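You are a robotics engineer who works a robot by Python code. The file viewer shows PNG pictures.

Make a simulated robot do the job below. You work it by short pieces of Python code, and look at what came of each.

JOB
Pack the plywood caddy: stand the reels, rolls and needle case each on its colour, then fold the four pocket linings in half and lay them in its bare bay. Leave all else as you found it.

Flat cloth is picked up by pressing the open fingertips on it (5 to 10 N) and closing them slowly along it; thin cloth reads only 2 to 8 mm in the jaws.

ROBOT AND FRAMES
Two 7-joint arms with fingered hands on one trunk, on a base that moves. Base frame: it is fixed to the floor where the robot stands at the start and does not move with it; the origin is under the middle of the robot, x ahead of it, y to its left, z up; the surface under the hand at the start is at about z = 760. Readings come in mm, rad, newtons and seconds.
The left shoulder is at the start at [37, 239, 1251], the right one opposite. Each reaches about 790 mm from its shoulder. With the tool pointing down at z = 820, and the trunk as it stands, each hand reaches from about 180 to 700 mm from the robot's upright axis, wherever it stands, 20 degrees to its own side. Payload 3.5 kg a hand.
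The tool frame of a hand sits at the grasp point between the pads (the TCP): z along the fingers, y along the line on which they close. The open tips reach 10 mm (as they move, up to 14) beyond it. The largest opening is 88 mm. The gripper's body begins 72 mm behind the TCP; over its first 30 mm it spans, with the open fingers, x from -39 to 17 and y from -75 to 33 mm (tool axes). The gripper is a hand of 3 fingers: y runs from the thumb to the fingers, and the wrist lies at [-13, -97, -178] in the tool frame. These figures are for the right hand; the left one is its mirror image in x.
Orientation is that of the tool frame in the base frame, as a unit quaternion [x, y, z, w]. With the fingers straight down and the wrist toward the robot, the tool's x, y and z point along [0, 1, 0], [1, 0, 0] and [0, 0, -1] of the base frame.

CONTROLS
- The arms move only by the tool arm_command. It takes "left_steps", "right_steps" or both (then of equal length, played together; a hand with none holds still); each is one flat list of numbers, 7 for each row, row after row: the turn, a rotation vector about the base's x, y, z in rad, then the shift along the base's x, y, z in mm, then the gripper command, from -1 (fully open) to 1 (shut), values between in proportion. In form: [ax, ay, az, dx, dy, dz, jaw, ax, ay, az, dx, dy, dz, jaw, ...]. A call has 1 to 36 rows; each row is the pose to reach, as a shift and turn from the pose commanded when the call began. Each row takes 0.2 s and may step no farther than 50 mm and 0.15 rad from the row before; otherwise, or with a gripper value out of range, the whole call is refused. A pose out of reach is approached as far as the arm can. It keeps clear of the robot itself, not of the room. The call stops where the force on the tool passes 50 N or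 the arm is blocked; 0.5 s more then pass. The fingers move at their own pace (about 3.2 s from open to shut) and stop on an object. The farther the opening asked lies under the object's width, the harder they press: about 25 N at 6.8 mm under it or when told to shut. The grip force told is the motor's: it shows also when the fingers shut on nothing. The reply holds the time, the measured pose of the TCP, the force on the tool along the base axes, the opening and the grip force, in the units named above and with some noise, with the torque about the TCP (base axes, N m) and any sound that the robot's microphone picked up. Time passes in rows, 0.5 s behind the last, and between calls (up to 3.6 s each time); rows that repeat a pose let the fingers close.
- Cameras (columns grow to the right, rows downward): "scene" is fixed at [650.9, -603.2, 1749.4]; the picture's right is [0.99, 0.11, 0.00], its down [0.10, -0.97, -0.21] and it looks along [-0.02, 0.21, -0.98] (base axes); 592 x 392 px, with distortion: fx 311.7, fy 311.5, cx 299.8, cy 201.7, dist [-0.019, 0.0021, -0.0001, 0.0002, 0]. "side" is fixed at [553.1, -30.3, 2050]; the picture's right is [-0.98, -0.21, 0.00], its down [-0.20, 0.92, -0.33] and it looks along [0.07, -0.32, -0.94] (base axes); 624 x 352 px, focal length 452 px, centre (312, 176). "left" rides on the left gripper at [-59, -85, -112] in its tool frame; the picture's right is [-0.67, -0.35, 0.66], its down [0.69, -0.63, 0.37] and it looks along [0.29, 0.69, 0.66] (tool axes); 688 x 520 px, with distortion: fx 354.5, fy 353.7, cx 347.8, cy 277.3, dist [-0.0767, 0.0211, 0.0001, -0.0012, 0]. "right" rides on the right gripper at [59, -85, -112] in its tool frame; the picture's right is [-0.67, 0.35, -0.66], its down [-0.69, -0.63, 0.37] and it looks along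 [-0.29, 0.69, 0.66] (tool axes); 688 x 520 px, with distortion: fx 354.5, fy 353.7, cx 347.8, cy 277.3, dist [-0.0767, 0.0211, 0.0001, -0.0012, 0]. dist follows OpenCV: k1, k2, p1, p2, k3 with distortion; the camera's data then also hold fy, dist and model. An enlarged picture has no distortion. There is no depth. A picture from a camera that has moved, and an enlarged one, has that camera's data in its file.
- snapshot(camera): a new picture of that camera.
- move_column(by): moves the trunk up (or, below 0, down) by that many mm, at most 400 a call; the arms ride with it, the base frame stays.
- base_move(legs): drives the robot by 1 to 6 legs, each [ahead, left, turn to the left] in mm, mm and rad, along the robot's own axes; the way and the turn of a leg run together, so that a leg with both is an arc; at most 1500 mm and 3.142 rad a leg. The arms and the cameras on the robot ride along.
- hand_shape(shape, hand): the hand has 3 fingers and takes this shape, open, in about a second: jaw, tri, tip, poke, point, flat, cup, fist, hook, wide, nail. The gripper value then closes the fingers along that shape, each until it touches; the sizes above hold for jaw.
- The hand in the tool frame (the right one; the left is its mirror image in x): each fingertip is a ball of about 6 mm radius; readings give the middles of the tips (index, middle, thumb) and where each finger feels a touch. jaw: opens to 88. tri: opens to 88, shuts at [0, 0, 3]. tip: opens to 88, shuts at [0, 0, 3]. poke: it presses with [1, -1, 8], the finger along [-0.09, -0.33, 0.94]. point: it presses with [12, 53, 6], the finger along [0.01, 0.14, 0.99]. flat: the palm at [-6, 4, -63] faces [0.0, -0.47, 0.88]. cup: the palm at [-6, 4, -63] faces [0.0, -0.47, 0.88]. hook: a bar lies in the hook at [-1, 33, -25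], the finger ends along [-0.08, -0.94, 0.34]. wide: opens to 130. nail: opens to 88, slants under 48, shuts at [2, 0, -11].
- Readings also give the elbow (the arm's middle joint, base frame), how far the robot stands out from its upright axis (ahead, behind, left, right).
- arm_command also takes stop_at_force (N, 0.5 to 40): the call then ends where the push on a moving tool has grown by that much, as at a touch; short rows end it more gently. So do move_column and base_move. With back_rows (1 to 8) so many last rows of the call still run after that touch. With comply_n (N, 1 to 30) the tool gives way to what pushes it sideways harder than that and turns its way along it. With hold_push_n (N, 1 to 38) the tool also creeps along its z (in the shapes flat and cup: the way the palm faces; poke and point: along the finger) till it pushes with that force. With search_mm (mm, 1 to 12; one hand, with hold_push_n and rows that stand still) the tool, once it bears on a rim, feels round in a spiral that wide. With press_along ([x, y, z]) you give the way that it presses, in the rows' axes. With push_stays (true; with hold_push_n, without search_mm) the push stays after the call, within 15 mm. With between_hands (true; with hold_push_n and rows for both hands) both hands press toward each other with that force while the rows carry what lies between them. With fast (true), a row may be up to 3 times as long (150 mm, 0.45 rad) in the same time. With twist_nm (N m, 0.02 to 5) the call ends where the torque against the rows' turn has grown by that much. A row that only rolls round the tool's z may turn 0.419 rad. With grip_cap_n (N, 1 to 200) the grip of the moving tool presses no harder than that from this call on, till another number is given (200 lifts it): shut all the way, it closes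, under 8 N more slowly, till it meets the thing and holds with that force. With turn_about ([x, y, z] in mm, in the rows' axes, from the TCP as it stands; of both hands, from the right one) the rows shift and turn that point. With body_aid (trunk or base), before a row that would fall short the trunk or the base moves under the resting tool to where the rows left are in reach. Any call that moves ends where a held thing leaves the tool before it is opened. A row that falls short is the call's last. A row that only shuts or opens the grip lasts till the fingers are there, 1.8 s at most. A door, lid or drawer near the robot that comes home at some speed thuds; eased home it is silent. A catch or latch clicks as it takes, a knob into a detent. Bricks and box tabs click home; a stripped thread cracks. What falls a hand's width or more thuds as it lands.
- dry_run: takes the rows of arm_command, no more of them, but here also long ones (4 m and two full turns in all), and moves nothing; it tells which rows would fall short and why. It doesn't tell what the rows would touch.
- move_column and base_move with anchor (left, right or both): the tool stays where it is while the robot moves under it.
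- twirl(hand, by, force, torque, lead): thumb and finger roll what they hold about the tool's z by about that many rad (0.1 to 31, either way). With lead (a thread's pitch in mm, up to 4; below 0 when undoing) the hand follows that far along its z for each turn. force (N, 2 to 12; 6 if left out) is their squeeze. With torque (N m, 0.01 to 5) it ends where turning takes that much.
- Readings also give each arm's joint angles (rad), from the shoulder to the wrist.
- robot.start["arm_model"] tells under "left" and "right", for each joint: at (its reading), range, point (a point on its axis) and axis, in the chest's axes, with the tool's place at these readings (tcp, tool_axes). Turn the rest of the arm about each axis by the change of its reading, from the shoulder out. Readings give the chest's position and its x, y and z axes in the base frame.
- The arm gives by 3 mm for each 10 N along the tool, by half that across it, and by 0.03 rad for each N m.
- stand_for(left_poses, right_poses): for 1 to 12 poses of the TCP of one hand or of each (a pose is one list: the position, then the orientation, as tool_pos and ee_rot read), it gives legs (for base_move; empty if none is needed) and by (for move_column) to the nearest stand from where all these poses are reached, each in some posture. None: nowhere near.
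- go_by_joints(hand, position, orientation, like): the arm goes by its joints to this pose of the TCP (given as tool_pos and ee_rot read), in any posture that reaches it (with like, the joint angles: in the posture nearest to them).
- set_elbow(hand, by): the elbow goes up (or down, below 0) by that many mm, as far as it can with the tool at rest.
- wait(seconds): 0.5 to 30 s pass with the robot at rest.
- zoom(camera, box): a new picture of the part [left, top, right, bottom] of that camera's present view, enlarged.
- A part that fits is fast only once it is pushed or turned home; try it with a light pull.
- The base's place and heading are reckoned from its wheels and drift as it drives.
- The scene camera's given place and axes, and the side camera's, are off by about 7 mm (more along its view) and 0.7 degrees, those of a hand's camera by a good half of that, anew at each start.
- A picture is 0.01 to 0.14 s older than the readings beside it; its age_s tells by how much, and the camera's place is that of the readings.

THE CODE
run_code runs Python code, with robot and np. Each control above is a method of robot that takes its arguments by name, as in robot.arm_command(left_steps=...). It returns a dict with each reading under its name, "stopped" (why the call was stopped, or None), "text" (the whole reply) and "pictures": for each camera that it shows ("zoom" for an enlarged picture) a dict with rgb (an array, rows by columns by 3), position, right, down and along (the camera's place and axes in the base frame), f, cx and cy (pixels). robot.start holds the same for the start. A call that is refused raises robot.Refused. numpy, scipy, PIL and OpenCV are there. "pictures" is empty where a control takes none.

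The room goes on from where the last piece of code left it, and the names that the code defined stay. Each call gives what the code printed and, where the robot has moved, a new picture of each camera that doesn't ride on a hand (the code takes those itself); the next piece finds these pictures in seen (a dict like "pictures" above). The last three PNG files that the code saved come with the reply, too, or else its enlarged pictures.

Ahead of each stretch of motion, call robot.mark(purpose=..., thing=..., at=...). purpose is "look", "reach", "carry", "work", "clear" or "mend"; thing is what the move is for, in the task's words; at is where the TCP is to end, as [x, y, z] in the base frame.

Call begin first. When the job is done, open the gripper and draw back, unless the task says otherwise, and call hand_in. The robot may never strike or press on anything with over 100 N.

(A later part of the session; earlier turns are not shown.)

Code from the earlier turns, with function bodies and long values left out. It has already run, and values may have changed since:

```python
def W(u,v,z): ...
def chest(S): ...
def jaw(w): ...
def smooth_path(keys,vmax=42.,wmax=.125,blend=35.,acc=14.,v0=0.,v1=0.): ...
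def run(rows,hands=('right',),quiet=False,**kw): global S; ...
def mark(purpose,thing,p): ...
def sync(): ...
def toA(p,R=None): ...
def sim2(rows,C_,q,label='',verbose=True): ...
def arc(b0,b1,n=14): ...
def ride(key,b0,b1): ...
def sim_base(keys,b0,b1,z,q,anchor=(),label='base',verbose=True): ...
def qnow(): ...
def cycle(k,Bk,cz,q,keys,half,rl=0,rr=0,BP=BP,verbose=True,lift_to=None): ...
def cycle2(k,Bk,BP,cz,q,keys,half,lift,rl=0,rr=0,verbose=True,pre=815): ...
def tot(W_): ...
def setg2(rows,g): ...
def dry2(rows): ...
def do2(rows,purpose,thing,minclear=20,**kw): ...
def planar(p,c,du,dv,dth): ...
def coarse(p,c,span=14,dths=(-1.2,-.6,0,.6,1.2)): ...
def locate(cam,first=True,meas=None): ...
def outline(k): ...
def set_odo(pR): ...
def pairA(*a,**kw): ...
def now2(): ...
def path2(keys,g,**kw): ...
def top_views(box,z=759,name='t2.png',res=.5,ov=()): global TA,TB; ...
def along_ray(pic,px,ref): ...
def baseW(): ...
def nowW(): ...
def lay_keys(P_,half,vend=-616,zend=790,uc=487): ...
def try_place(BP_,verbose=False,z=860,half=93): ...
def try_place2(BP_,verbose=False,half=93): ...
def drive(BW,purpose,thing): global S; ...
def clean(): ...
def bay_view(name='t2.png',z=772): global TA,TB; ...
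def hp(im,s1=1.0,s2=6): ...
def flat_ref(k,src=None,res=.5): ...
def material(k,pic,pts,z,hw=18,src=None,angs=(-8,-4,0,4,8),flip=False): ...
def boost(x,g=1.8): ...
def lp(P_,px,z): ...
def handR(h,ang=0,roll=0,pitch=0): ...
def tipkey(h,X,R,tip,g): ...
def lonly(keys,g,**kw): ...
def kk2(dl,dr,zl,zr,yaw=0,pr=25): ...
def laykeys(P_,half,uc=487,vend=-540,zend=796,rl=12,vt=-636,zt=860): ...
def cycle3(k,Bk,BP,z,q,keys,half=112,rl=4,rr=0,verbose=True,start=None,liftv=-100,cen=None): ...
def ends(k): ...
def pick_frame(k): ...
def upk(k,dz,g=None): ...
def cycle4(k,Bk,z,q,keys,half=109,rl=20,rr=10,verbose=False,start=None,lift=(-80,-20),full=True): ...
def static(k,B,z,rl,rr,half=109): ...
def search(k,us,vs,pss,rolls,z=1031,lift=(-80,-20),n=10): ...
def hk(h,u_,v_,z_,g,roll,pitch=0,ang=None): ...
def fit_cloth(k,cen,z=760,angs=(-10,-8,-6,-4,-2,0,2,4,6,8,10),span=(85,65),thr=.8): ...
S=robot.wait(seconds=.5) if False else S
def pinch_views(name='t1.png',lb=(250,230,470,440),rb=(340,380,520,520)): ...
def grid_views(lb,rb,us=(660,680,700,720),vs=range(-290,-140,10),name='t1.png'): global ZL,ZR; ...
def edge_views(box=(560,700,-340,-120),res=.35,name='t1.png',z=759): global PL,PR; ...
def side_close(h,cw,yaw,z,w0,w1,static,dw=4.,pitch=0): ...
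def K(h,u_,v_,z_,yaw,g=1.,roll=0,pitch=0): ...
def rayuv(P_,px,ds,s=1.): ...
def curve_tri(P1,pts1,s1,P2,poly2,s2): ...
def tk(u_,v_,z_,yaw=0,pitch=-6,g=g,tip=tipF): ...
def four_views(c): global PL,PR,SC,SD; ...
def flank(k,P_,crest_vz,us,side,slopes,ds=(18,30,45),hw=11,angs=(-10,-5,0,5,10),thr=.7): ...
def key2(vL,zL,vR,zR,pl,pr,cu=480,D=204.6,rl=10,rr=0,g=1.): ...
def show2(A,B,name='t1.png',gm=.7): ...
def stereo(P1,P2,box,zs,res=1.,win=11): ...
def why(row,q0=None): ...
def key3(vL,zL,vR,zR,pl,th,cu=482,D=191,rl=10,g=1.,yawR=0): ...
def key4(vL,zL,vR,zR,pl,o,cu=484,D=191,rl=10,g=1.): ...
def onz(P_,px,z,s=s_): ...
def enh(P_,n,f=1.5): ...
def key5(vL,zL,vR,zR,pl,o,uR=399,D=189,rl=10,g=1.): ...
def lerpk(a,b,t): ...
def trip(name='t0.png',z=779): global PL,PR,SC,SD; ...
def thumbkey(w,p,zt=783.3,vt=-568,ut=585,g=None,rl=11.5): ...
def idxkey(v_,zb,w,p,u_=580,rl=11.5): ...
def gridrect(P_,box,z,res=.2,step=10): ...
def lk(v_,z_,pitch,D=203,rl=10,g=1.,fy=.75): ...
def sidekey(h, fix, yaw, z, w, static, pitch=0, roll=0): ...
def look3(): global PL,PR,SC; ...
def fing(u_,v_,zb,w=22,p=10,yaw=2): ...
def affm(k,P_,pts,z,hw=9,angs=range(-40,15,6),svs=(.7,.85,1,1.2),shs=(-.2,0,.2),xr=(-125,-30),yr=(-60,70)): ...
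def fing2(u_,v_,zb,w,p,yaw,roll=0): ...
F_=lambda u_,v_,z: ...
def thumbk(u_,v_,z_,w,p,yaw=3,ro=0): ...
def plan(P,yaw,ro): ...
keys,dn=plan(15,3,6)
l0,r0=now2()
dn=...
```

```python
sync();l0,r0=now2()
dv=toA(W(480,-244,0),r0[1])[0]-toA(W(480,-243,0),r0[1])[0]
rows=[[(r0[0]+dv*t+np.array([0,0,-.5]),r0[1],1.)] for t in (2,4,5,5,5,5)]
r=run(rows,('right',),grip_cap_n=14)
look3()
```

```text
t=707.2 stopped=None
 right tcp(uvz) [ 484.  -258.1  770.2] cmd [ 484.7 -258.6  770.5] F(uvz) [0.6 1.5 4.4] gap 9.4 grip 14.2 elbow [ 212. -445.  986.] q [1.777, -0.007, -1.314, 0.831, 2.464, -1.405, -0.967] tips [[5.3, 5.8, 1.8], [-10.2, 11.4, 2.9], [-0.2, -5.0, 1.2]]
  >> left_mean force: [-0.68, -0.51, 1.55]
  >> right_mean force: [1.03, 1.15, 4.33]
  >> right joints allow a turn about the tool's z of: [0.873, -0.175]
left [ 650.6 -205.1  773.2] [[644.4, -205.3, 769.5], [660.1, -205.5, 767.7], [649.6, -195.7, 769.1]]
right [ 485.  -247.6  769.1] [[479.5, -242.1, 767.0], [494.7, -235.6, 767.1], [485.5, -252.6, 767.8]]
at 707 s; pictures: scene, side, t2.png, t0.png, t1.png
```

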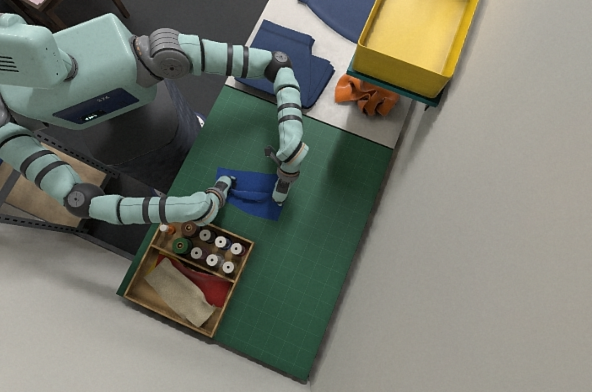

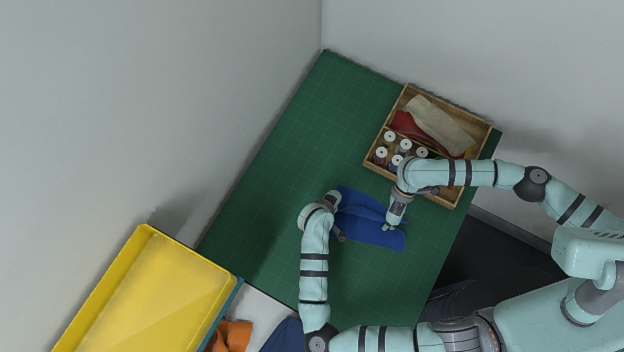

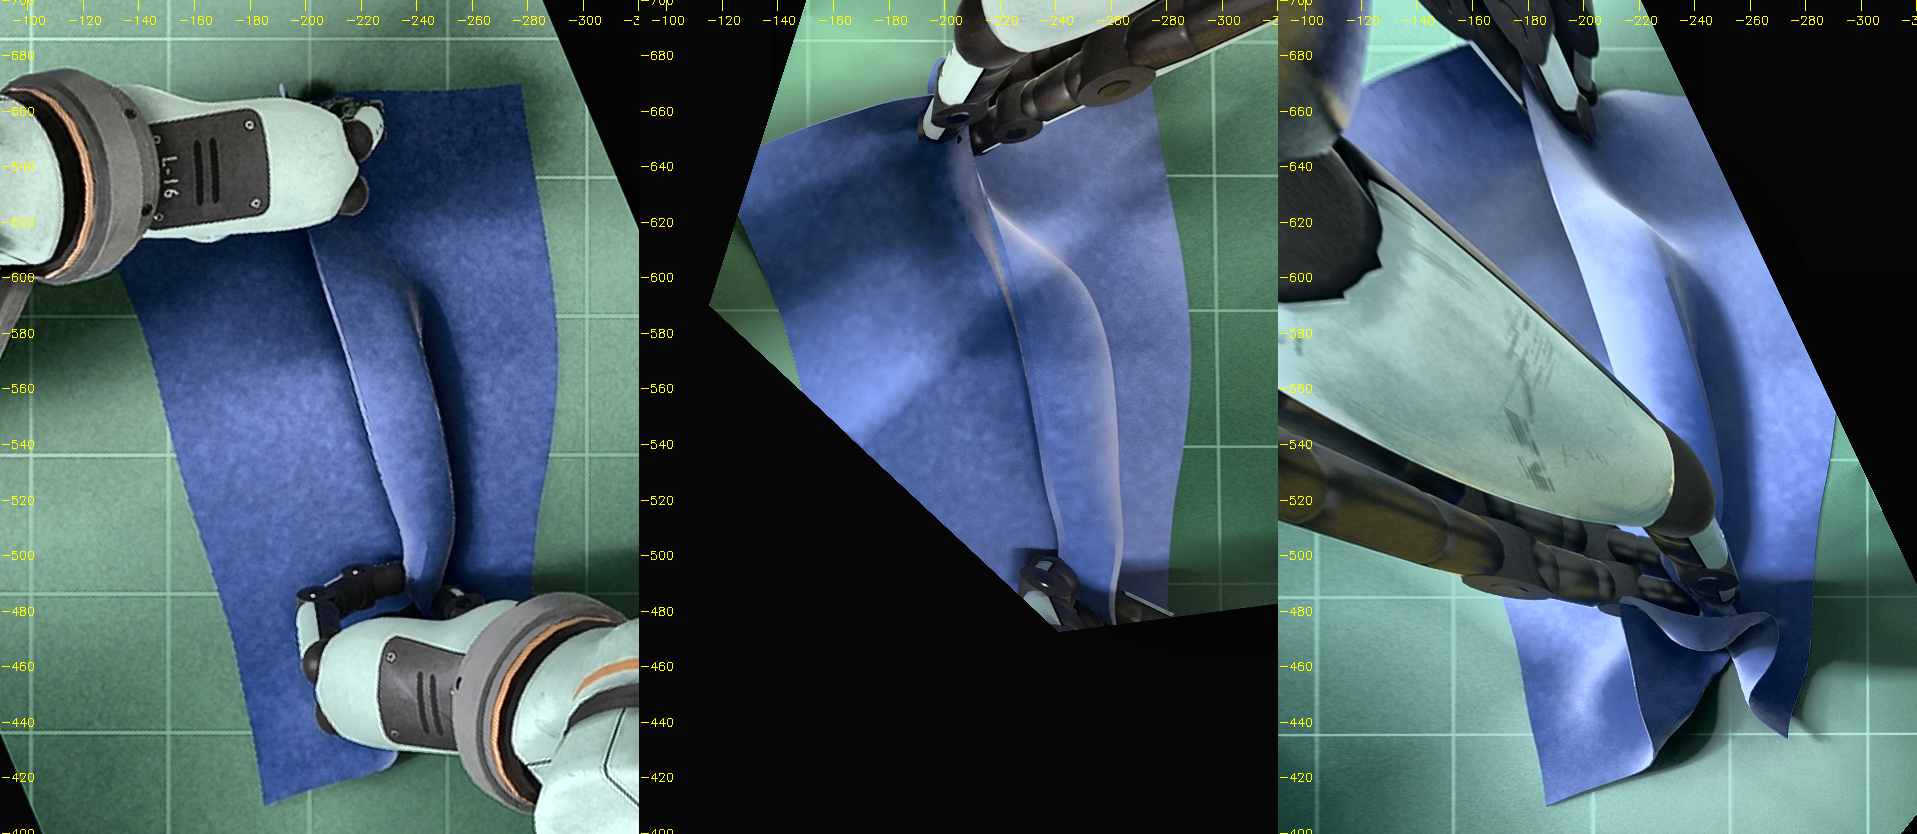

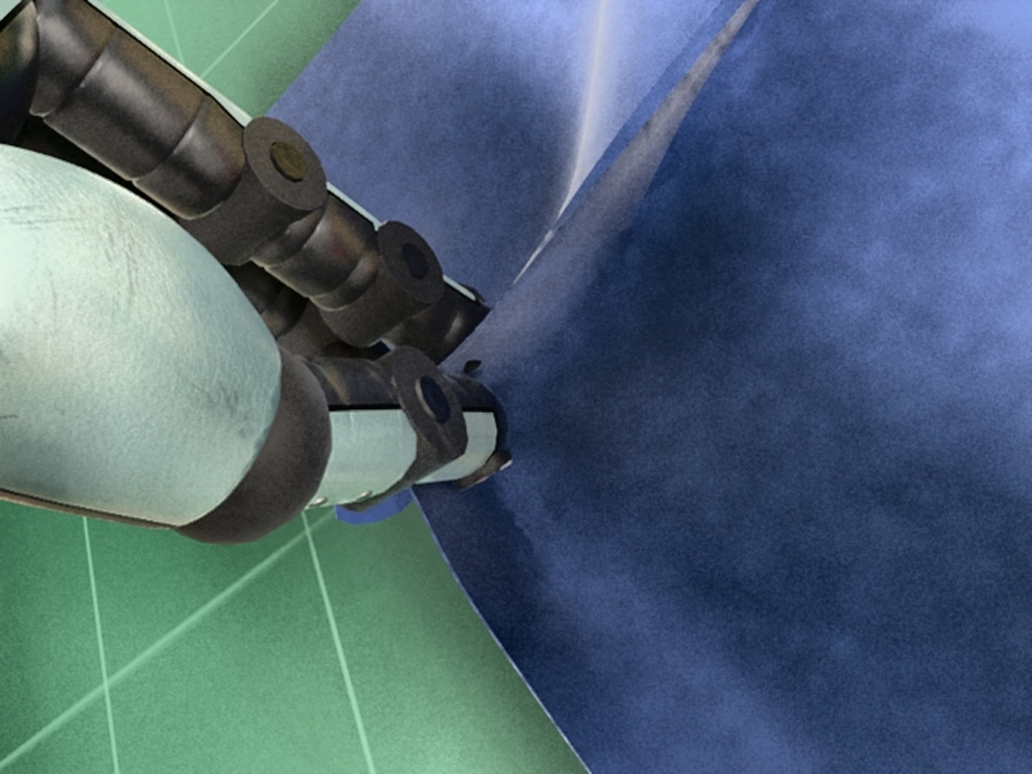

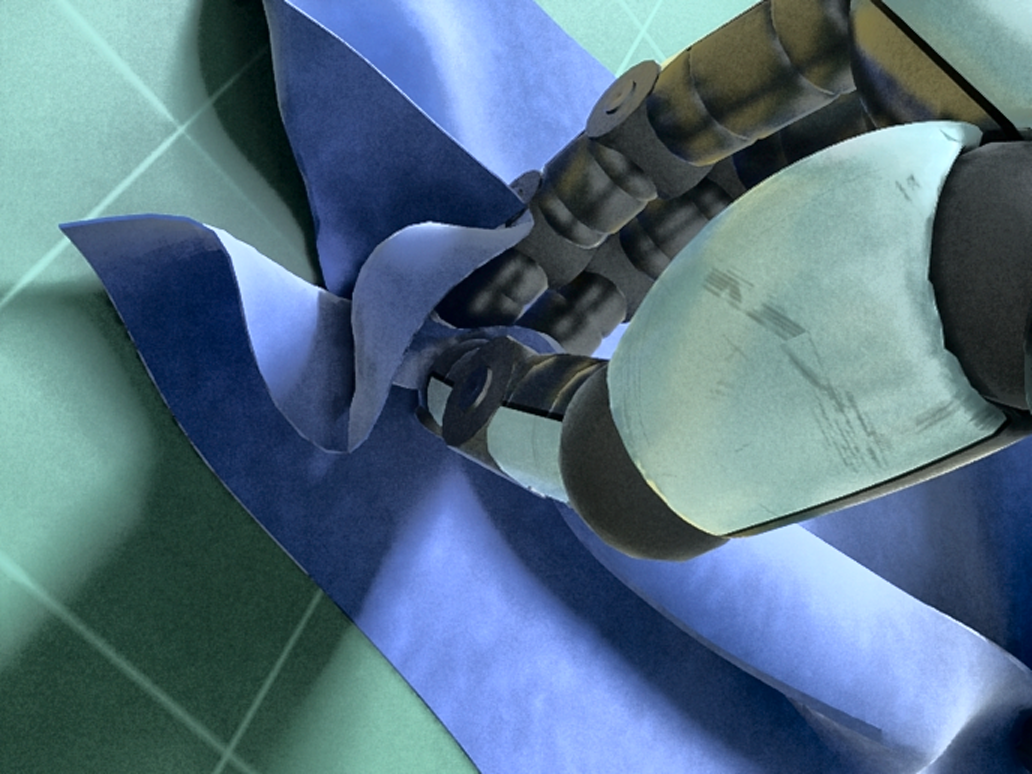

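```python
sync();l0,r0=now2();l0=(l0[0],l0[1],1.);r0=(r0[0],r0[1],1.)
rows=[[upk(l0,max(0,d-3)),upk(r0,d)] for d in (2,5,9,14,20,27,33,37)]
r=do2(rows,'carry','blue pocket lining')
look3()
```

```text
carry    n 8 cl 54 self 96 mg 0.36 er 0.0 sg 0.58 v 0.01 L [0.56, 1.29, -0.12, 1.76, 1.92, -1.35, -0.0] [520. 126. 941.] R [1.83, 0.04, -1.29, 0.89, 2.5, -1.44, -0.91] [ 216. -453. 1006.]
t=709.1 stopped=None
 left tcp(uvz) [ 651.  -220.3  808.1] cmd [ 650.8 -220.4  808.3] F(uvz) [-1.3 -0.2  0.3] gap 0.0 grip 14.2 elbow [515.1 127.5 946. ] q [0.55, 1.299, -0.108, 1.761, 1.934, -1.342, -0.009] tips [[-6.2, -0.4, 3.7], [9.4, 1.1, 5.5], [-0.2, -9.5, 4.1]]
 right tcp(uvz) [ 484.5 -259.3  806.3] cmd [ 484.  -258.1  807.2] F(uvz) [ 1.1  0.2 -1.9] gap 5.9 grip 14.1 elbow [ 212.  -452.3 1006. ] q [1.831, 0.031, -1.279, 0.883, 2.489, -1.445, -0.895] tips [[4.9, 5.2, 2.3], [-8.9, 10.0, 3.9], [1.2, -6.1, 1.0]]
  >> left joints allow a turn about the tool's z of: [1.396, -1.92]
  >> right joints allow a turn about the tool's z of: [0.873, -0.175]
left [ 650.8 -205.1  807. ] [[644.6, -205.2, 803.3], [660.3, -205.4, 801.5], [649.8, -195.6, 802.9]]
right [ 485.5 -248.8  805.2] [[480.5, -243.8, 802.7], [494.1, -238.3, 802.1], [484.7, -255.0, 804.0]]
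at 709 s; pictures: scene, side, t2.png, t0.png, t1.png
```

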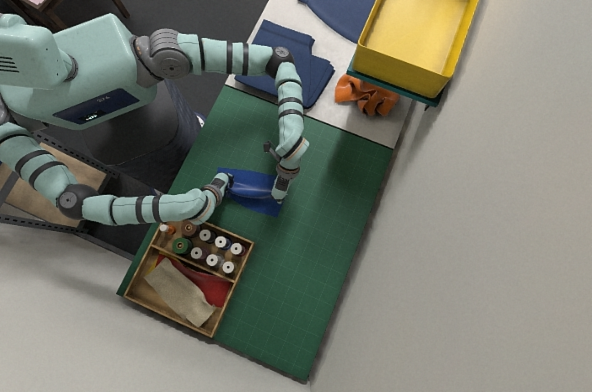

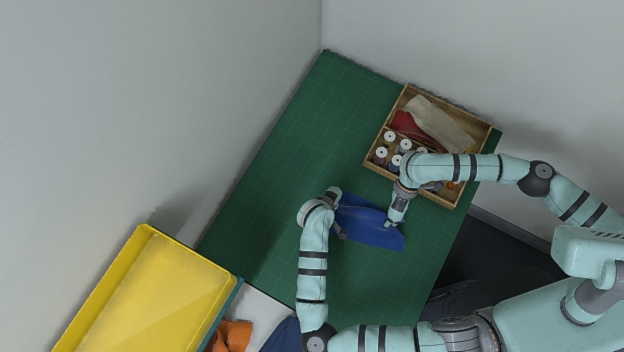

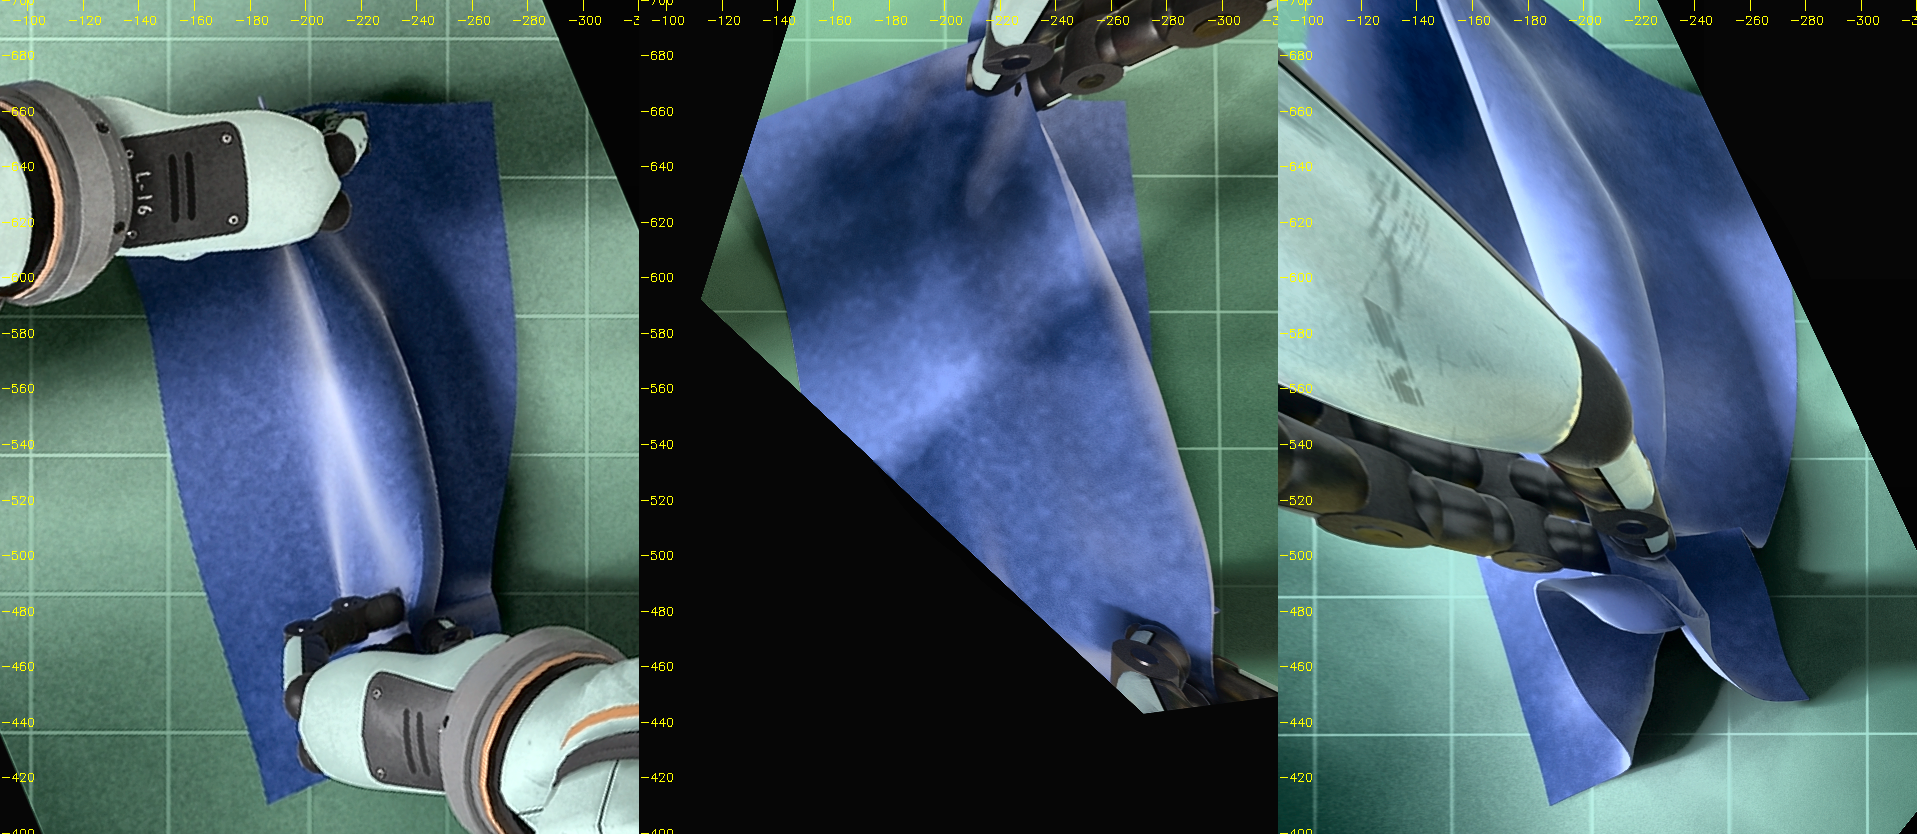

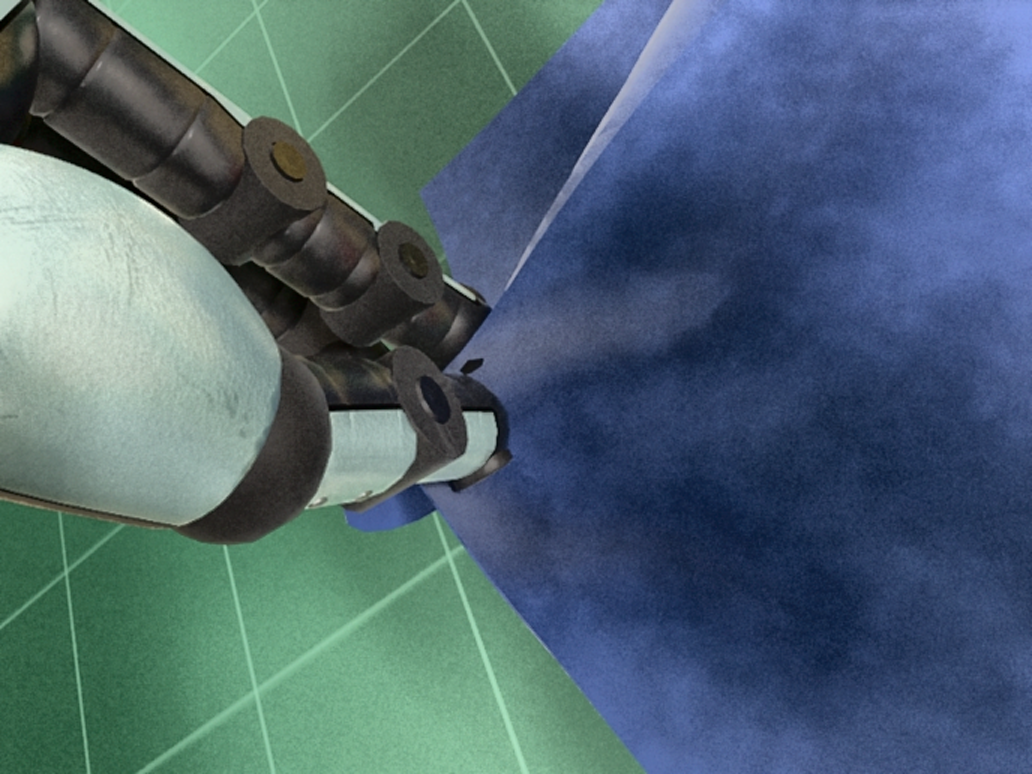

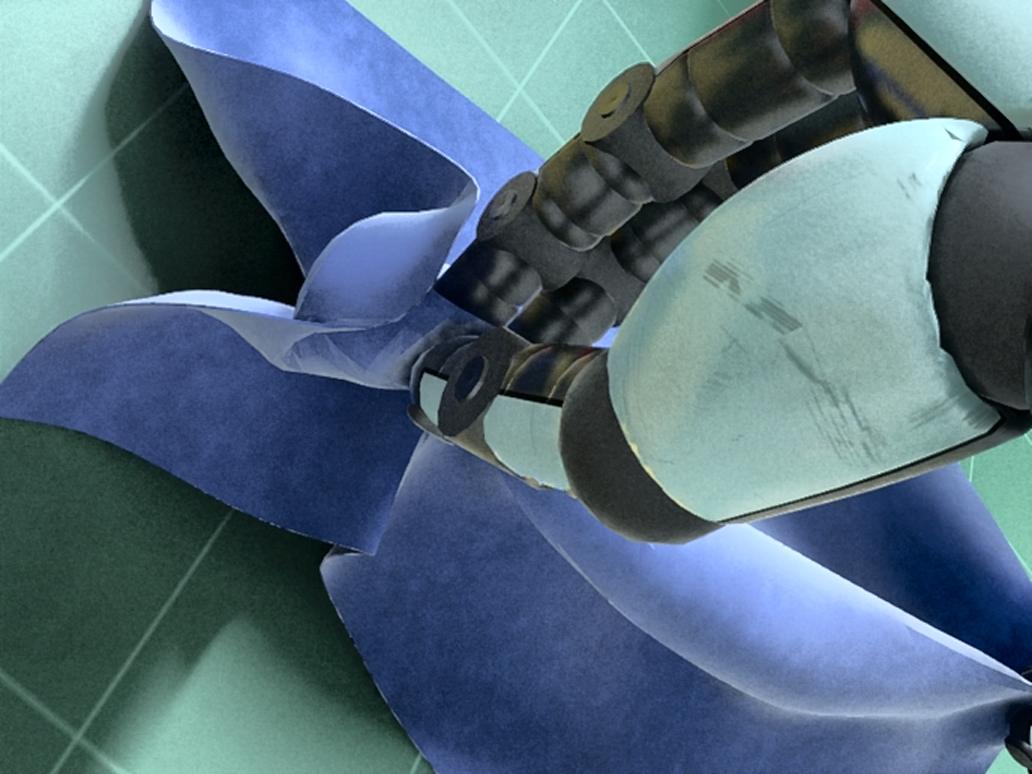

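```python
sync();l0,r0=now2()
rows=[[K('right',486,v_,z_,3,jaw(44),4,p_)] for v_,z_,p_ in ((-251,805,0),(-255,805,0),(-259,805,0),(-262,806,0),(-263,808,0),(-263,812,0),(-262,817,0),(-260,820,0),(-260,820,0))]
if dry2([[l0,k[0]] for k in rows]):
    mark('mend','blue pocket lining',rows[-1][0][0]);r=run(rows,('right',))
look3()
```

```text
t=711.3 stopped=None
 right tcp(uvz) [ 484.5 -269.5  821.5] cmd [ 484.7 -270.5  821.1] F(uvz) [ 0.5 -1.  -1.3] gap 43.4 grip 0.0 elbow [ 211.6 -457.6 1020. ] q [1.881, 0.063, -1.307, 0.895, 2.543, -1.463, -0.883] tips [[6.0, 28.8, 3.9], [-8.5, 28.1, 3.4], [0.3, -29.5, 2.2]]
  >> right joints allow a turn about the tool's z of: [0.873, -0.175]
left [ 651.  -204.9  806.9] [[644.8, -205.1, 803.2], [660.4, -205.3, 801.4], [650.0, -195.5, 802.8]]
right [ 485.8 -259.   820.4] [[478.5, -230.6, 816.0], [493.0, -230.5, 817.5], [487.2, -288.5, 818.3]]
at 711 s; pictures: scene, side, t2.png, t0.png, t1.png
```

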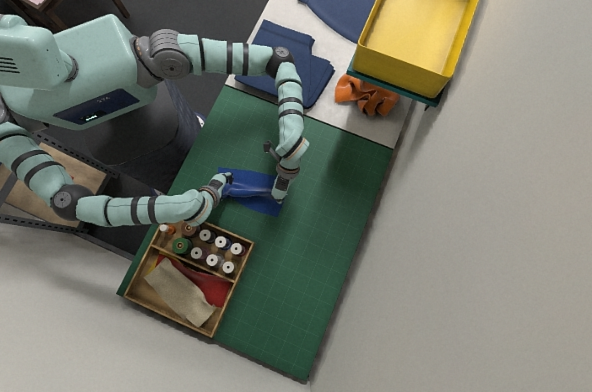

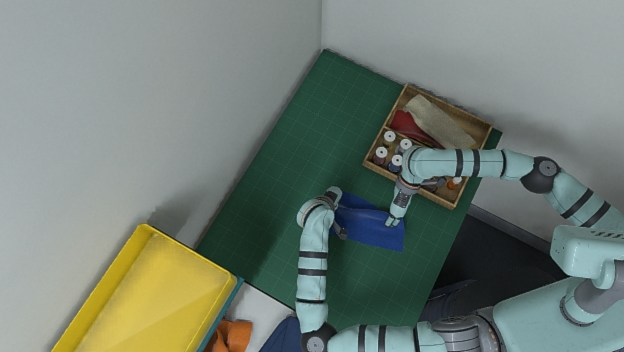

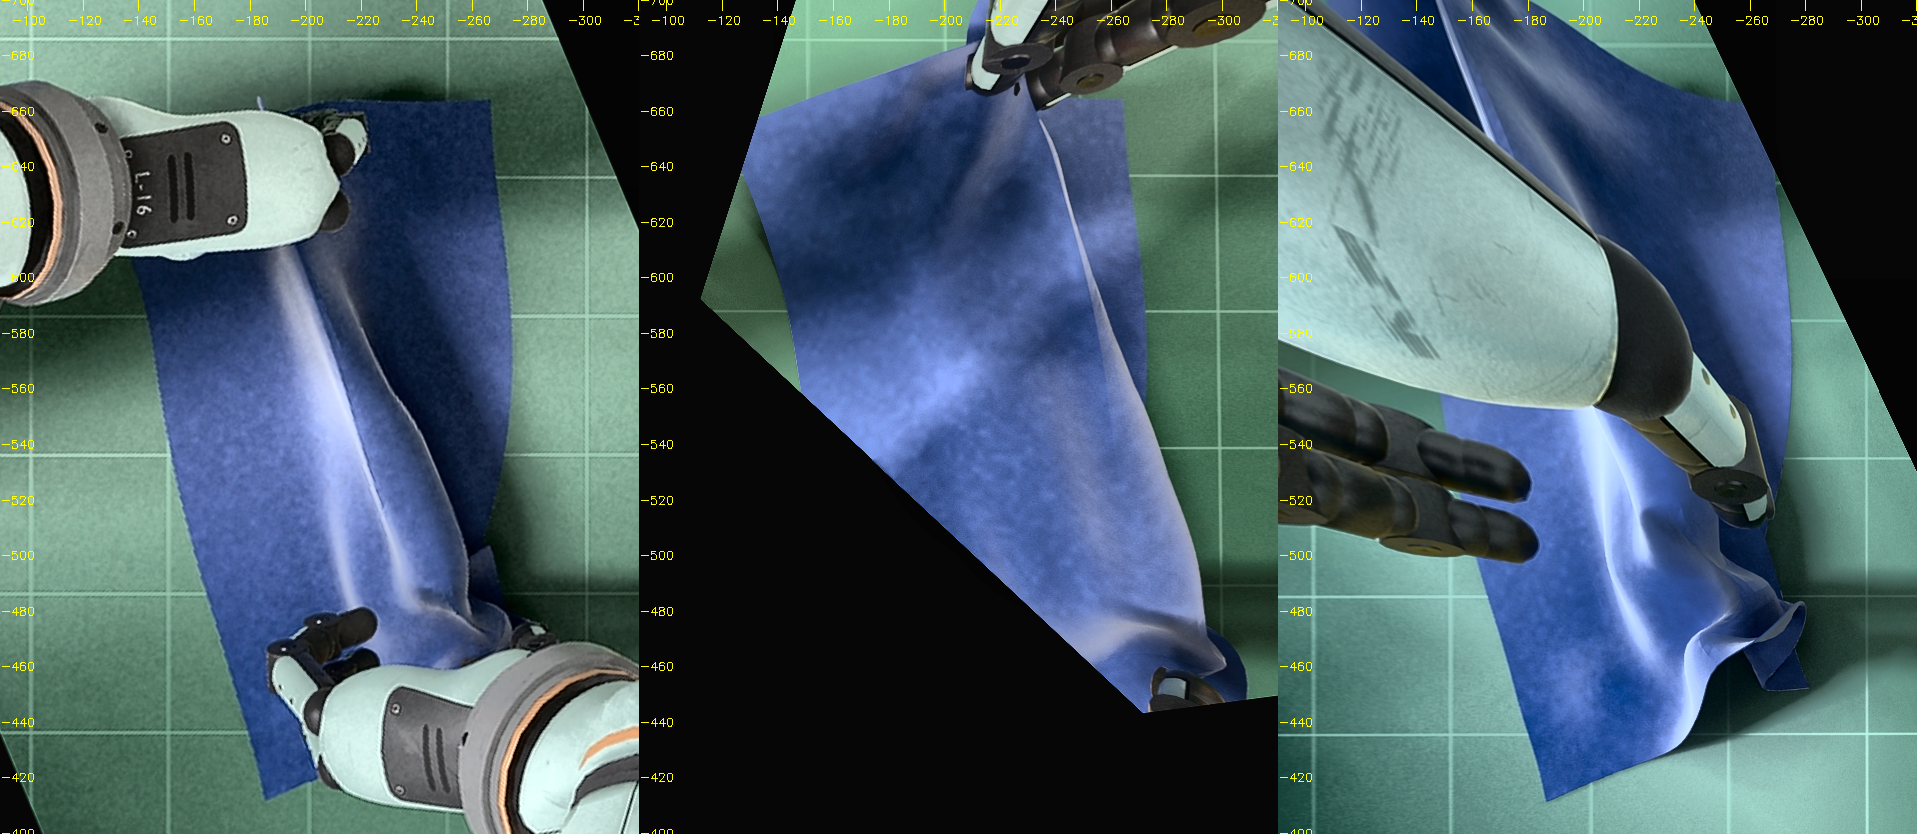

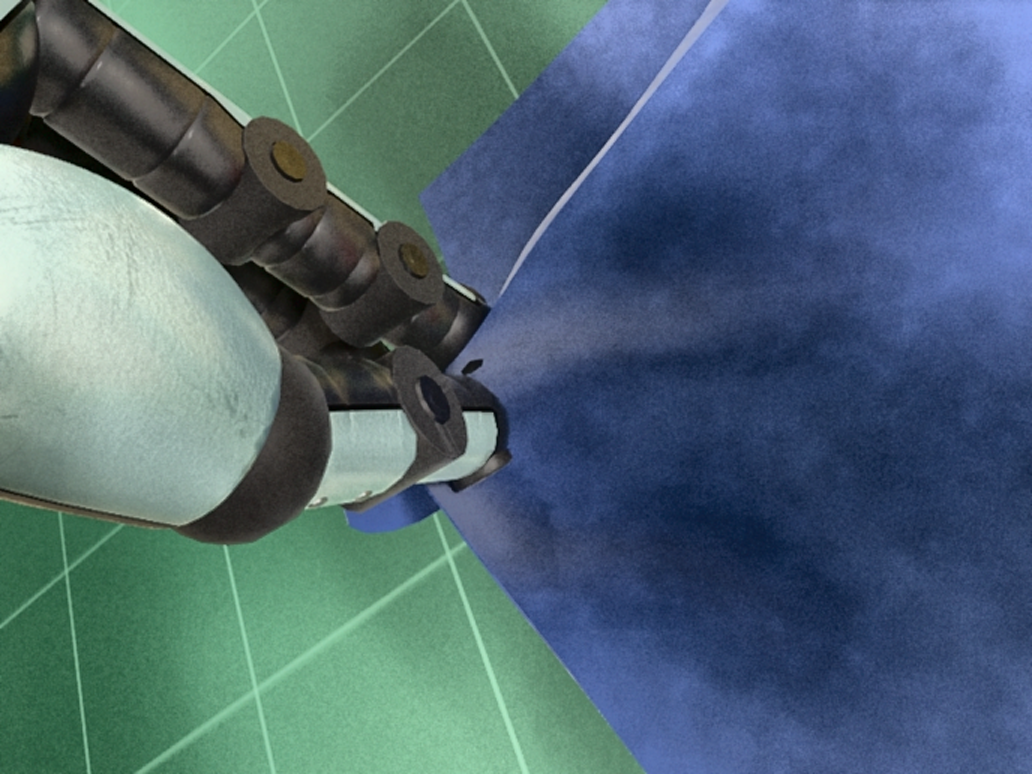

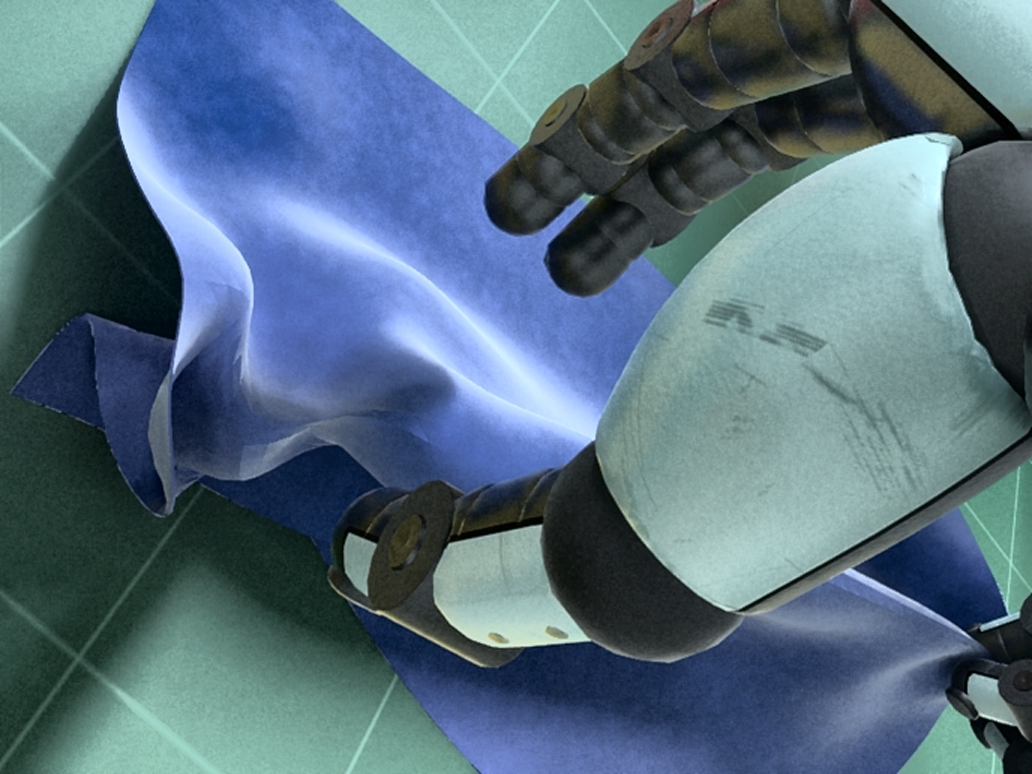

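```python
sync();l0,r0=now2();l0=(l0[0],l0[1],1.)
def tryit(L,Rr,label):
    rows=smooth_path([[l0,r0]]+[[a,b] for a,b in zip(L,Rr)],vmax=30)
    q,w=sim2(rows,chest(S),qnow(),label);return rows
for ro,uL,vL in ((-55,620,-240),(-45,620,-240),(-60,650,-240)):
    L=[K('left',645,-215,880,5,1.,ro*.35,0),K('left',uL,vL,1030,3,1.,ro,0),K('left',uL,vL,1030,3,1.,ro,0)]
    Rr=[K('right',450,-275,835,3,jaw(60),15,0),K('right',uL-150,vL,830,0,jaw(70),45,0),K('right',uL-60,vL,830,0,jaw(70),55,0)]
    rows=tryit(L,Rr,str(ro));print(dry2(rows[:36]))
```

```text
-55      n13 cl 34 self 108 mg 0.02 er 114.3 sg 0.52 v 0.20 L [1.24, 1.08, -0.06, 1.07, 2.84, -2.47, 1.04] [564.  -9. 985.] R [1.7, 0.22, -1.36, 1.36, 1.52, -0.43, -1.08] [ 184. -509.  978.]
DRY left hand would fall short: row 8, 9, 10, 11, 12, 13 (row 8: joint 5 at its end (1 is at the shoulder); short by 13.0 mm and 0.052 rad; another posture of the arm reaches the last pose; with body_aid the robot looks for a place from which the rows are in reach)
left fingertips at the last pose, as now bent (base frame): [[515.0, -419.0, 1034.0], [521.0, -422.0, 1021.0], [520.0, -410.0, 1029.0]]
right fingertips at the last pose, as now bent (base frame): [[472.0, -375.0, 825.0], [479.0, -378.0, 837.0], [456.0, -430.0, 829.0]]
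False
-45      n13 cl 34 self 108 mg 0.02 er 64.0 sg 0.50 v 0.20 L [1.26, 1.17, -0.17, 1.17, 2.84, -2.31, 0.84] [ 565.    8. 1002.] R [1.71, 0.22, -1.36, 1.36, 1.52, -0.43, -1.08] [ 184. -509.  978.]
DRY left hand would fall short: row 9, 10, 11, 12, 13 (row 9: joint 5 at its end (1 is at the shoulder); short by 11.0 mm and 0.035 rad; another posture of the arm reaches the last pose; with body_aid the robot looks for a place from which the rows are in reach)
left fingertips at the last pose, as now bent (base frame): [[514.0, -419.0, 1033.0], [523.0, -423.0, 1021.0], [520.0, -410.0, 1028.0]]
right fingertips at the last pose, as now bent (base frame): [[472.0, -375.0, 825.0], [479.0, -378.0, 837.0], [456.0, -430.0, 829.0]]
False
-60      n14 cl 30 self 107 mg 0.02 er 209.1 sg 0.53 v 0.24 L [1.4, 1.09, -0.21, 0.75, 2.84, -2.69, 1.1] [ 567.  -28. 1016.] R [1.67, 0.12, -1.25, 1.17, 1.7, -0.52, -1.33] [ 196. -482.  962.]
DRY left hand would fall short: row 8, 9, 10, 11, 12, 13, 14 (row 8: joint 5 at its end (1 is at the shoulder); short by 6.0 mm and 0.017 rad; another posture of the arm reaches the last pose; with body_aid the robot looks for a place from which the rows are in reach)
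left fingertips at the last pose, as now bent (base frame): [[544.0, -429.0, 1035.0], [549.0, -431.0, 1021.0], [548.0, -420.0, 1029.0]]
right fingertips at the last pose, as now bent (base frame): [[500.0, -385.0, 825.0], [508.0, -387.0, 837.0], [484.0, -439.0, 829.0]]
False
at 711 s; pictures: scene, side
```

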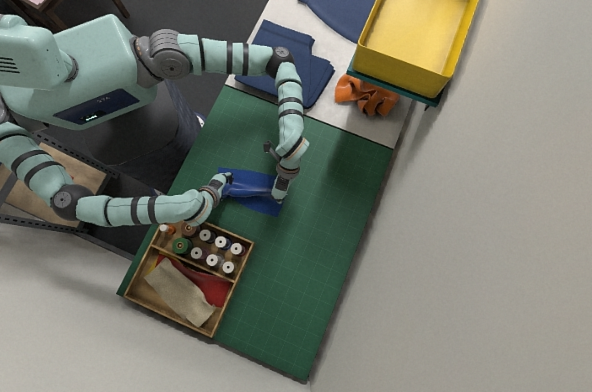

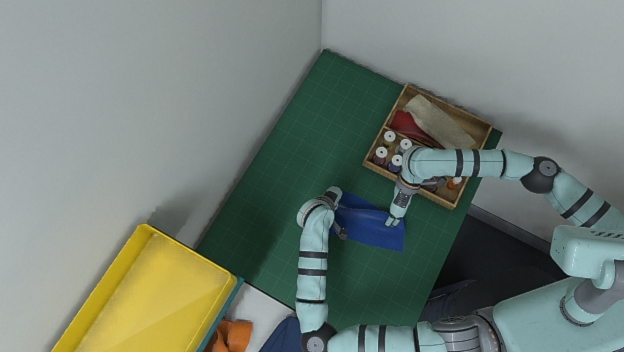

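```python
res=[]
q0=qnow();C0=chest(S)
for ro in (-30,-40,-50):
  for yaw in (-20,0,14,30):
    for uL,vL in ((560,-230),(620,-230),(680,-230),(620,-150)):
        L=[K('left',645,-215,880,5,1.,ro*.35,0),K('left',uL,vL,1015,yaw,1.,ro,0)]
        rows=smooth_path([[l0,r0]]+[[a,r0] for a in L],vmax=30)
        q,w=sim2(rows,C0,q0,'',False)
        if w[3]<2: print(ro,yaw,uL,vL,np.round(w,2),np.round(q['left'],2))
```

```text
-30 0 560 -230 [82.2 58.6  0.1  0.   0.4  0.1] [ 1.1  1.5 -0.3  1.6  2.8 -1.8  0.5]
-30 0 620 -230 [82.4 94.2  0.   0.   0.5  0.1] [ 1.3  1.4 -0.4  1.3  2.8 -2.   0.5]
-30 14 560 -230 [82.2 59.6  0.2  0.   0.3  0.1] [ 1.   1.6 -0.2  1.8  2.6 -1.6  0.6]
-30 14 620 -230 [82.4 94.8  0.2  0.   0.4  0.1] [ 1.1  1.5 -0.3  1.5  2.7 -1.8  0.6]
-30 14 680 -230 [82.4 98.9  0.2  0.   0.5  0.1] [ 1.3  1.4 -0.4  1.2  2.7 -1.9  0.5]
-30 30 560 -230 [82.2 60.4  0.3  0.   0.1  0.1] [ 0.7  1.7 -0.   1.9  2.5 -1.3  0.8]
-30 30 620 -230 [82.4 95.2  0.3  0.   0.3  0.1] [ 0.9  1.6 -0.2  1.7  2.5 -1.5  0.7]
-30 30 680 -230 [82.4 98.9  0.3  0.   0.4  0.1] [ 1.1  1.5 -0.3  1.4  2.5 -1.6  0.6]
-30 30 620 -150 [79.8 99.1  0.2  0.   0.2  0.2] [ 0.2  1.7  0.5  1.7  2.6 -1.5  0.6]
-40 14 560 -230 [82.1 60.5  0.1  0.   0.3  0.1] [ 0.9  1.5 -0.2  1.7  2.8 -1.6  0.6]
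-40 14 620 -230 [82.3 96.3  0.1  0.   0.4  0.1] [ 1.1  1.4 -0.3  1.4  2.8 -1.8  0.6]
-40 14 680 -230 [82.4 99.7  0.   0.   0.5  0.1] [ 1.3  1.3 -0.5  1.   2.8 -2.   0.5]
-40 30 560 -230 [82.1 61.5  0.3  0.   0.2  0.1] [ 0.6  1.7  0.1  1.9  2.6 -1.2  0.7]
-40 30 620 -230 [81.8 96.8  0.3  0.   0.3  0.1] [ 0.9  1.6 -0.2  1.6  2.6 -1.4  0.7]
-40 30 680 -230 [ 81.8 100.    0.3   0.    0.4   0.1] [ 1.1  1.4 -0.3  1.3  2.6 -1.6  0.6]
-40 30 620 -150 [61.7 99.8  0.1  0.   0.2  0.2] [ 0.2  1.7  0.4  1.6  2.8 -1.5  0.5]
-50 30 560 -230 [82.4 62.3  0.2  0.   0.2  0.2] [ 0.5  1.6  0.1  1.8  2.7 -1.2  0.7]
-50 30 620 -230 [82.4 98.1  0.1  0.   0.3  0.2] [ 0.8  1.5 -0.1  1.6  2.7 -1.4  0.6]
-50 30 680 -230 [ 76.5 100.4   0.1   0.    0.5   0.2] [ 1.1  1.4 -0.3  1.2  2.7 -1.7  0.6]
at 711 s; pictures: none, as the robot has not moved
```

```python
def inplane(uL,vL,yaw,d,side=0):
    a=np.radians(yaw);return uL-d*np.cos(a)-side*np.sin(a),vL-d*np.sin(a)+side*np.cos(a)
for yaw,ro,uL,vL in ((22,-44,620,-215),(22,-44,640,-200),(28,-48,630,-200)):
  for rr in (35,50):
    L=[K('left',650,-206,850,8,1.,ro*.15,0),K('left',645,-208,930,14,1.,ro*.55,0),K('left',uL,vL,1015,yaw,1.,ro,0),K('left',uL,vL,1015,yaw,1.,ro,0)]
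    Rr=[K('right',440,-272,832,5,jaw(55),12,0),K('right',*inplane(uL,vL,yaw,205),838,yaw*.6,jaw(70),rr*.7,0),K('right',*inplane(uL,vL,yaw,160),835,yaw,jaw(70),rr,0),K('right',*inplane(uL,vL,yaw,50),815,yaw,jaw(70),rr,0)]
    rows=tryit(L,Rr,'%d %d'%(yaw,rr));print(dry2(rows[:36]))
```

```text
22 35    n13 cl 30 self 90 mg -0.07 er 0.0 sg 0.35 v 0.32 L [0.91, 1.52, -0.19, 1.5, 2.78, -1.62, 0.59] [ 539.  113. 1030.] R [1.87, -0.27, -0.99, 0.23, 2.47, -1.47, -1.82] [ 235. -364. 1002.]
DRY right hand would fall short: row 13 (row 13: the arm would meet the robot's body; short by 12.0 mm and 0.0 rad; the last pose is in reach with the trunk moved by -50.0 mm; with body_aid the robot looks for a place from which the rows are in reach)
left fingertips at the last pose, as now bent (base frame): [[522.0, -398.0, 1018.0], [531.0, -398.0, 1006.0], [525.0, -387.0, 1013.0]]
right fingertips at the last pose, as now bent (base frame): [[474.0, -373.0, 811.0], [486.0, -372.0, 819.0], [481.0, -429.0, 814.0]]
False
22 50    n14 cl -2 self 112 mg 0.08 er 0.0 sg 0.35 v 0.23 L [0.91, 1.52, -0.19, 1.5, 2.78, -1.62, 0.59] [ 539.  113. 1030.] R [1.61, -0.03, -0.99, 0.82, 2.24, -1.13, -1.89] [ 206. -445.  946.]
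True
22 35    n13 cl 26 self 108 mg -0.25 er 35.2 sg 0.35 v 0.33 L [0.93, 1.52, -0.21, 1.4, 2.83, -1.7, 0.56] [ 540.  110. 1031.] R [1.91, -0.37, -0.95, 0.05, 2.49, -1.5, -1.88] [ 236. -331. 1005.]
DRY right hand would fall short: row 12, 13 (row 12: the arm is stretched; short by 25.0 mm and 0.0 rad; no clear posture reaches the last pose from here; it does with the base 100.0 mm ahead and 0.0 to the left; it does with the tool turned by [-0.279, -0.384, -0.209] rad about the base axes; with body_aid the robot looks for a place from which the rows are in reach)
left fingertips at the last pose, as now bent (base frame): [[546.0, -390.0, 1018.0], [555.0, -390.0, 1006.0], [549.0, -379.0, 1013.0]]
right fingertips at the last pose, as now bent (base frame): [[498.0, -365.0, 811.0], [509.0, -364.0, 819.0], [505.0, -421.0, 814.0]]
False
22 50    n14 cl 5 self 112 mg 0.04 er 0.0 sg 0.35 v 0.23 L [0.93, 1.52, -0.21, 1.4, 2.83, -1.71, 0.56] [ 540.  110. 1031.] R [1.69, -0.17, -0.92, 0.55, 2.29, -1.19, -2.0] [ 223. -403.  962.]
True
28 35    n14 cl 18 self 111 mg -0.18 er 45.1 sg 0.30 v 0.40 L [0.74, 1.57, -0.09, 1.5, 2.81, -1.52, 0.58] [ 528.  135. 1034.] R [1.8, -0.21, -1.05, 0.42, 2.5, -1.5, -1.79] [ 231. -386.  985.]
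DRY right hand would fall short: row 12, 13, 14 (row 12: the arm would meet the robot's body; short by 8.0 mm and 0.0 rad; no clear posture reaches the last pose from here; it does with the base 71.0 mm ahead and 71.0 to the left; it does with the tool turned by [-0.244, -0.419, -0.209] rad about the base axes; with body_aid the robot looks for a place from which the rows are in reach)
left fingertips at the last pose, as now bent (base frame): [[536.0, -387.0, 1018.0], [545.0, -387.0, 1006.0], [538.0, -377.0, 1013.0]]
right fingertips at the last pose, as now bent (base frame): [[486.0, -367.0, 811.0], [497.0, -365.0, 819.0], [499.0, -423.0, 814.0]]
False
28 50    n15 cl -1 self 112 mg 0.05 er 0.0 sg 0.30 v 0.26 L [0.74, 1.57, -0.09, 1.5, 2.81, -1.52, 0.58] [ 528.  134. 1034.] R [1.75, -0.22, -0.88, 0.37, 2.42, -1.37, -2.11] [ 229. -386.  975.]
DRY right hand would fall short: row 15 (row 15: the arm would meet the robot's body; short by 9.0 mm and 0.0 rad; the last pose is in reach with the trunk moved by -100.0 mm; with body_aid the robot looks for a place from which the rows are in reach)
left fingertips at the last pose, as now bent (base frame): [[536.0, -387.0, 1018.0], [545.0, -387.0, 1006.0], [538.0, -377.0, 1013.0]]
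right fingertips at the last pose, as now bent (base frame): [[488.0, -367.0, 810.0], [496.0, -365.0, 821.0], [500.0, -423.0, 814.0]]
False
at 711 s; pictures: scene, side
```

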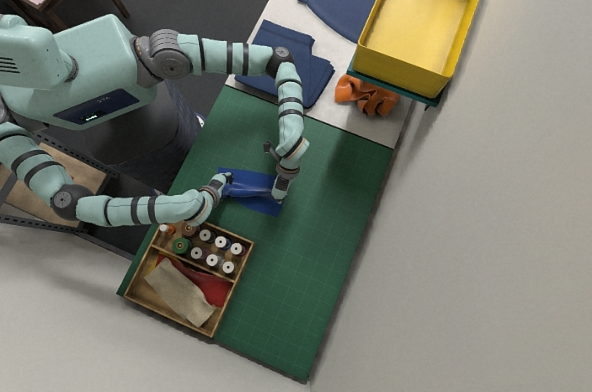

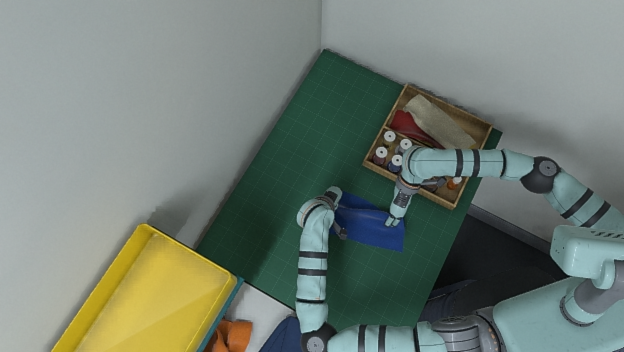

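```python
L=[K('left',648,-206,850,8,1.,-6,0),K('left',625,-209,935,14,1.,-24,0),K('left',590,-215,1015,20,1.,-42,0)]
Rr=[K('right',445,-270,836,5,jaw(50),10,0),K('right',425,-276,848,8,jaw(60),20,0),K('right',425,-276,850,10,jaw(64),26,0)]
rows=smooth_path([[l0,r0]]+[[a,b] for a,b in zip(L,Rr)],vmax=22,acc=6)
rows=[[(a[0],a[1],1.),b] for a,b in rows]
r=do2(rows,'mend','blue pocket lining')
if r:
    four_views((560,-225,850))
```

```text
mend     n13 cl 69 self 106 mg 0.09 er 0.0 sg 0.31 v 0.15 L [0.82, 1.56, -0.12, 1.63, 2.77, -1.55, 0.59] [ 532.  127. 1036.] R [1.74, 0.47, -1.24, 1.66, 2.15, -1.06, -0.96] [ 144. -566. 1013.]
t=714.9 stopped=None
 left tcp(uvz) [ 590.7 -229.1 1016.4] cmd [ 589.9 -228.5 1016.1] F(uvz) [ 2.5  1.1 -1.2] gap 0.0 grip 13.6 elbow [ 527.3  124.9 1035. ] q [0.808, 1.545, -0.087, 1.621, 2.758, -1.583, 0.613] tips [[-6.2, -0.4, 3.7], [9.4, 1.1, 5.5], [-0.2, -9.5, 4.1]]
 right tcp(uvz) [ 423.1 -285.   850.9] cmd [ 423.2 -284.7  851.1] F(uvz) [ 2.  -0.8 -1.1] gap 61.9 grip 0.0 elbow [ 140.4 -565.5 1013. ] q [1.738, 0.468, -1.241, 1.658, 2.147, -1.061, -0.942] tips [[4.9, 36.8, 2.7], [-9.2, 36.9, 3.0], [-0.1, -38.7, 1.4]]
  >> left joints allow a turn about the tool's z of: [0.524, -1.571]
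  >> right joints allow a turn about the tool's z of: [0.524, -3.491]
at 716 s; pictures: scene, side, t0.png, t1.png, t2.png
```

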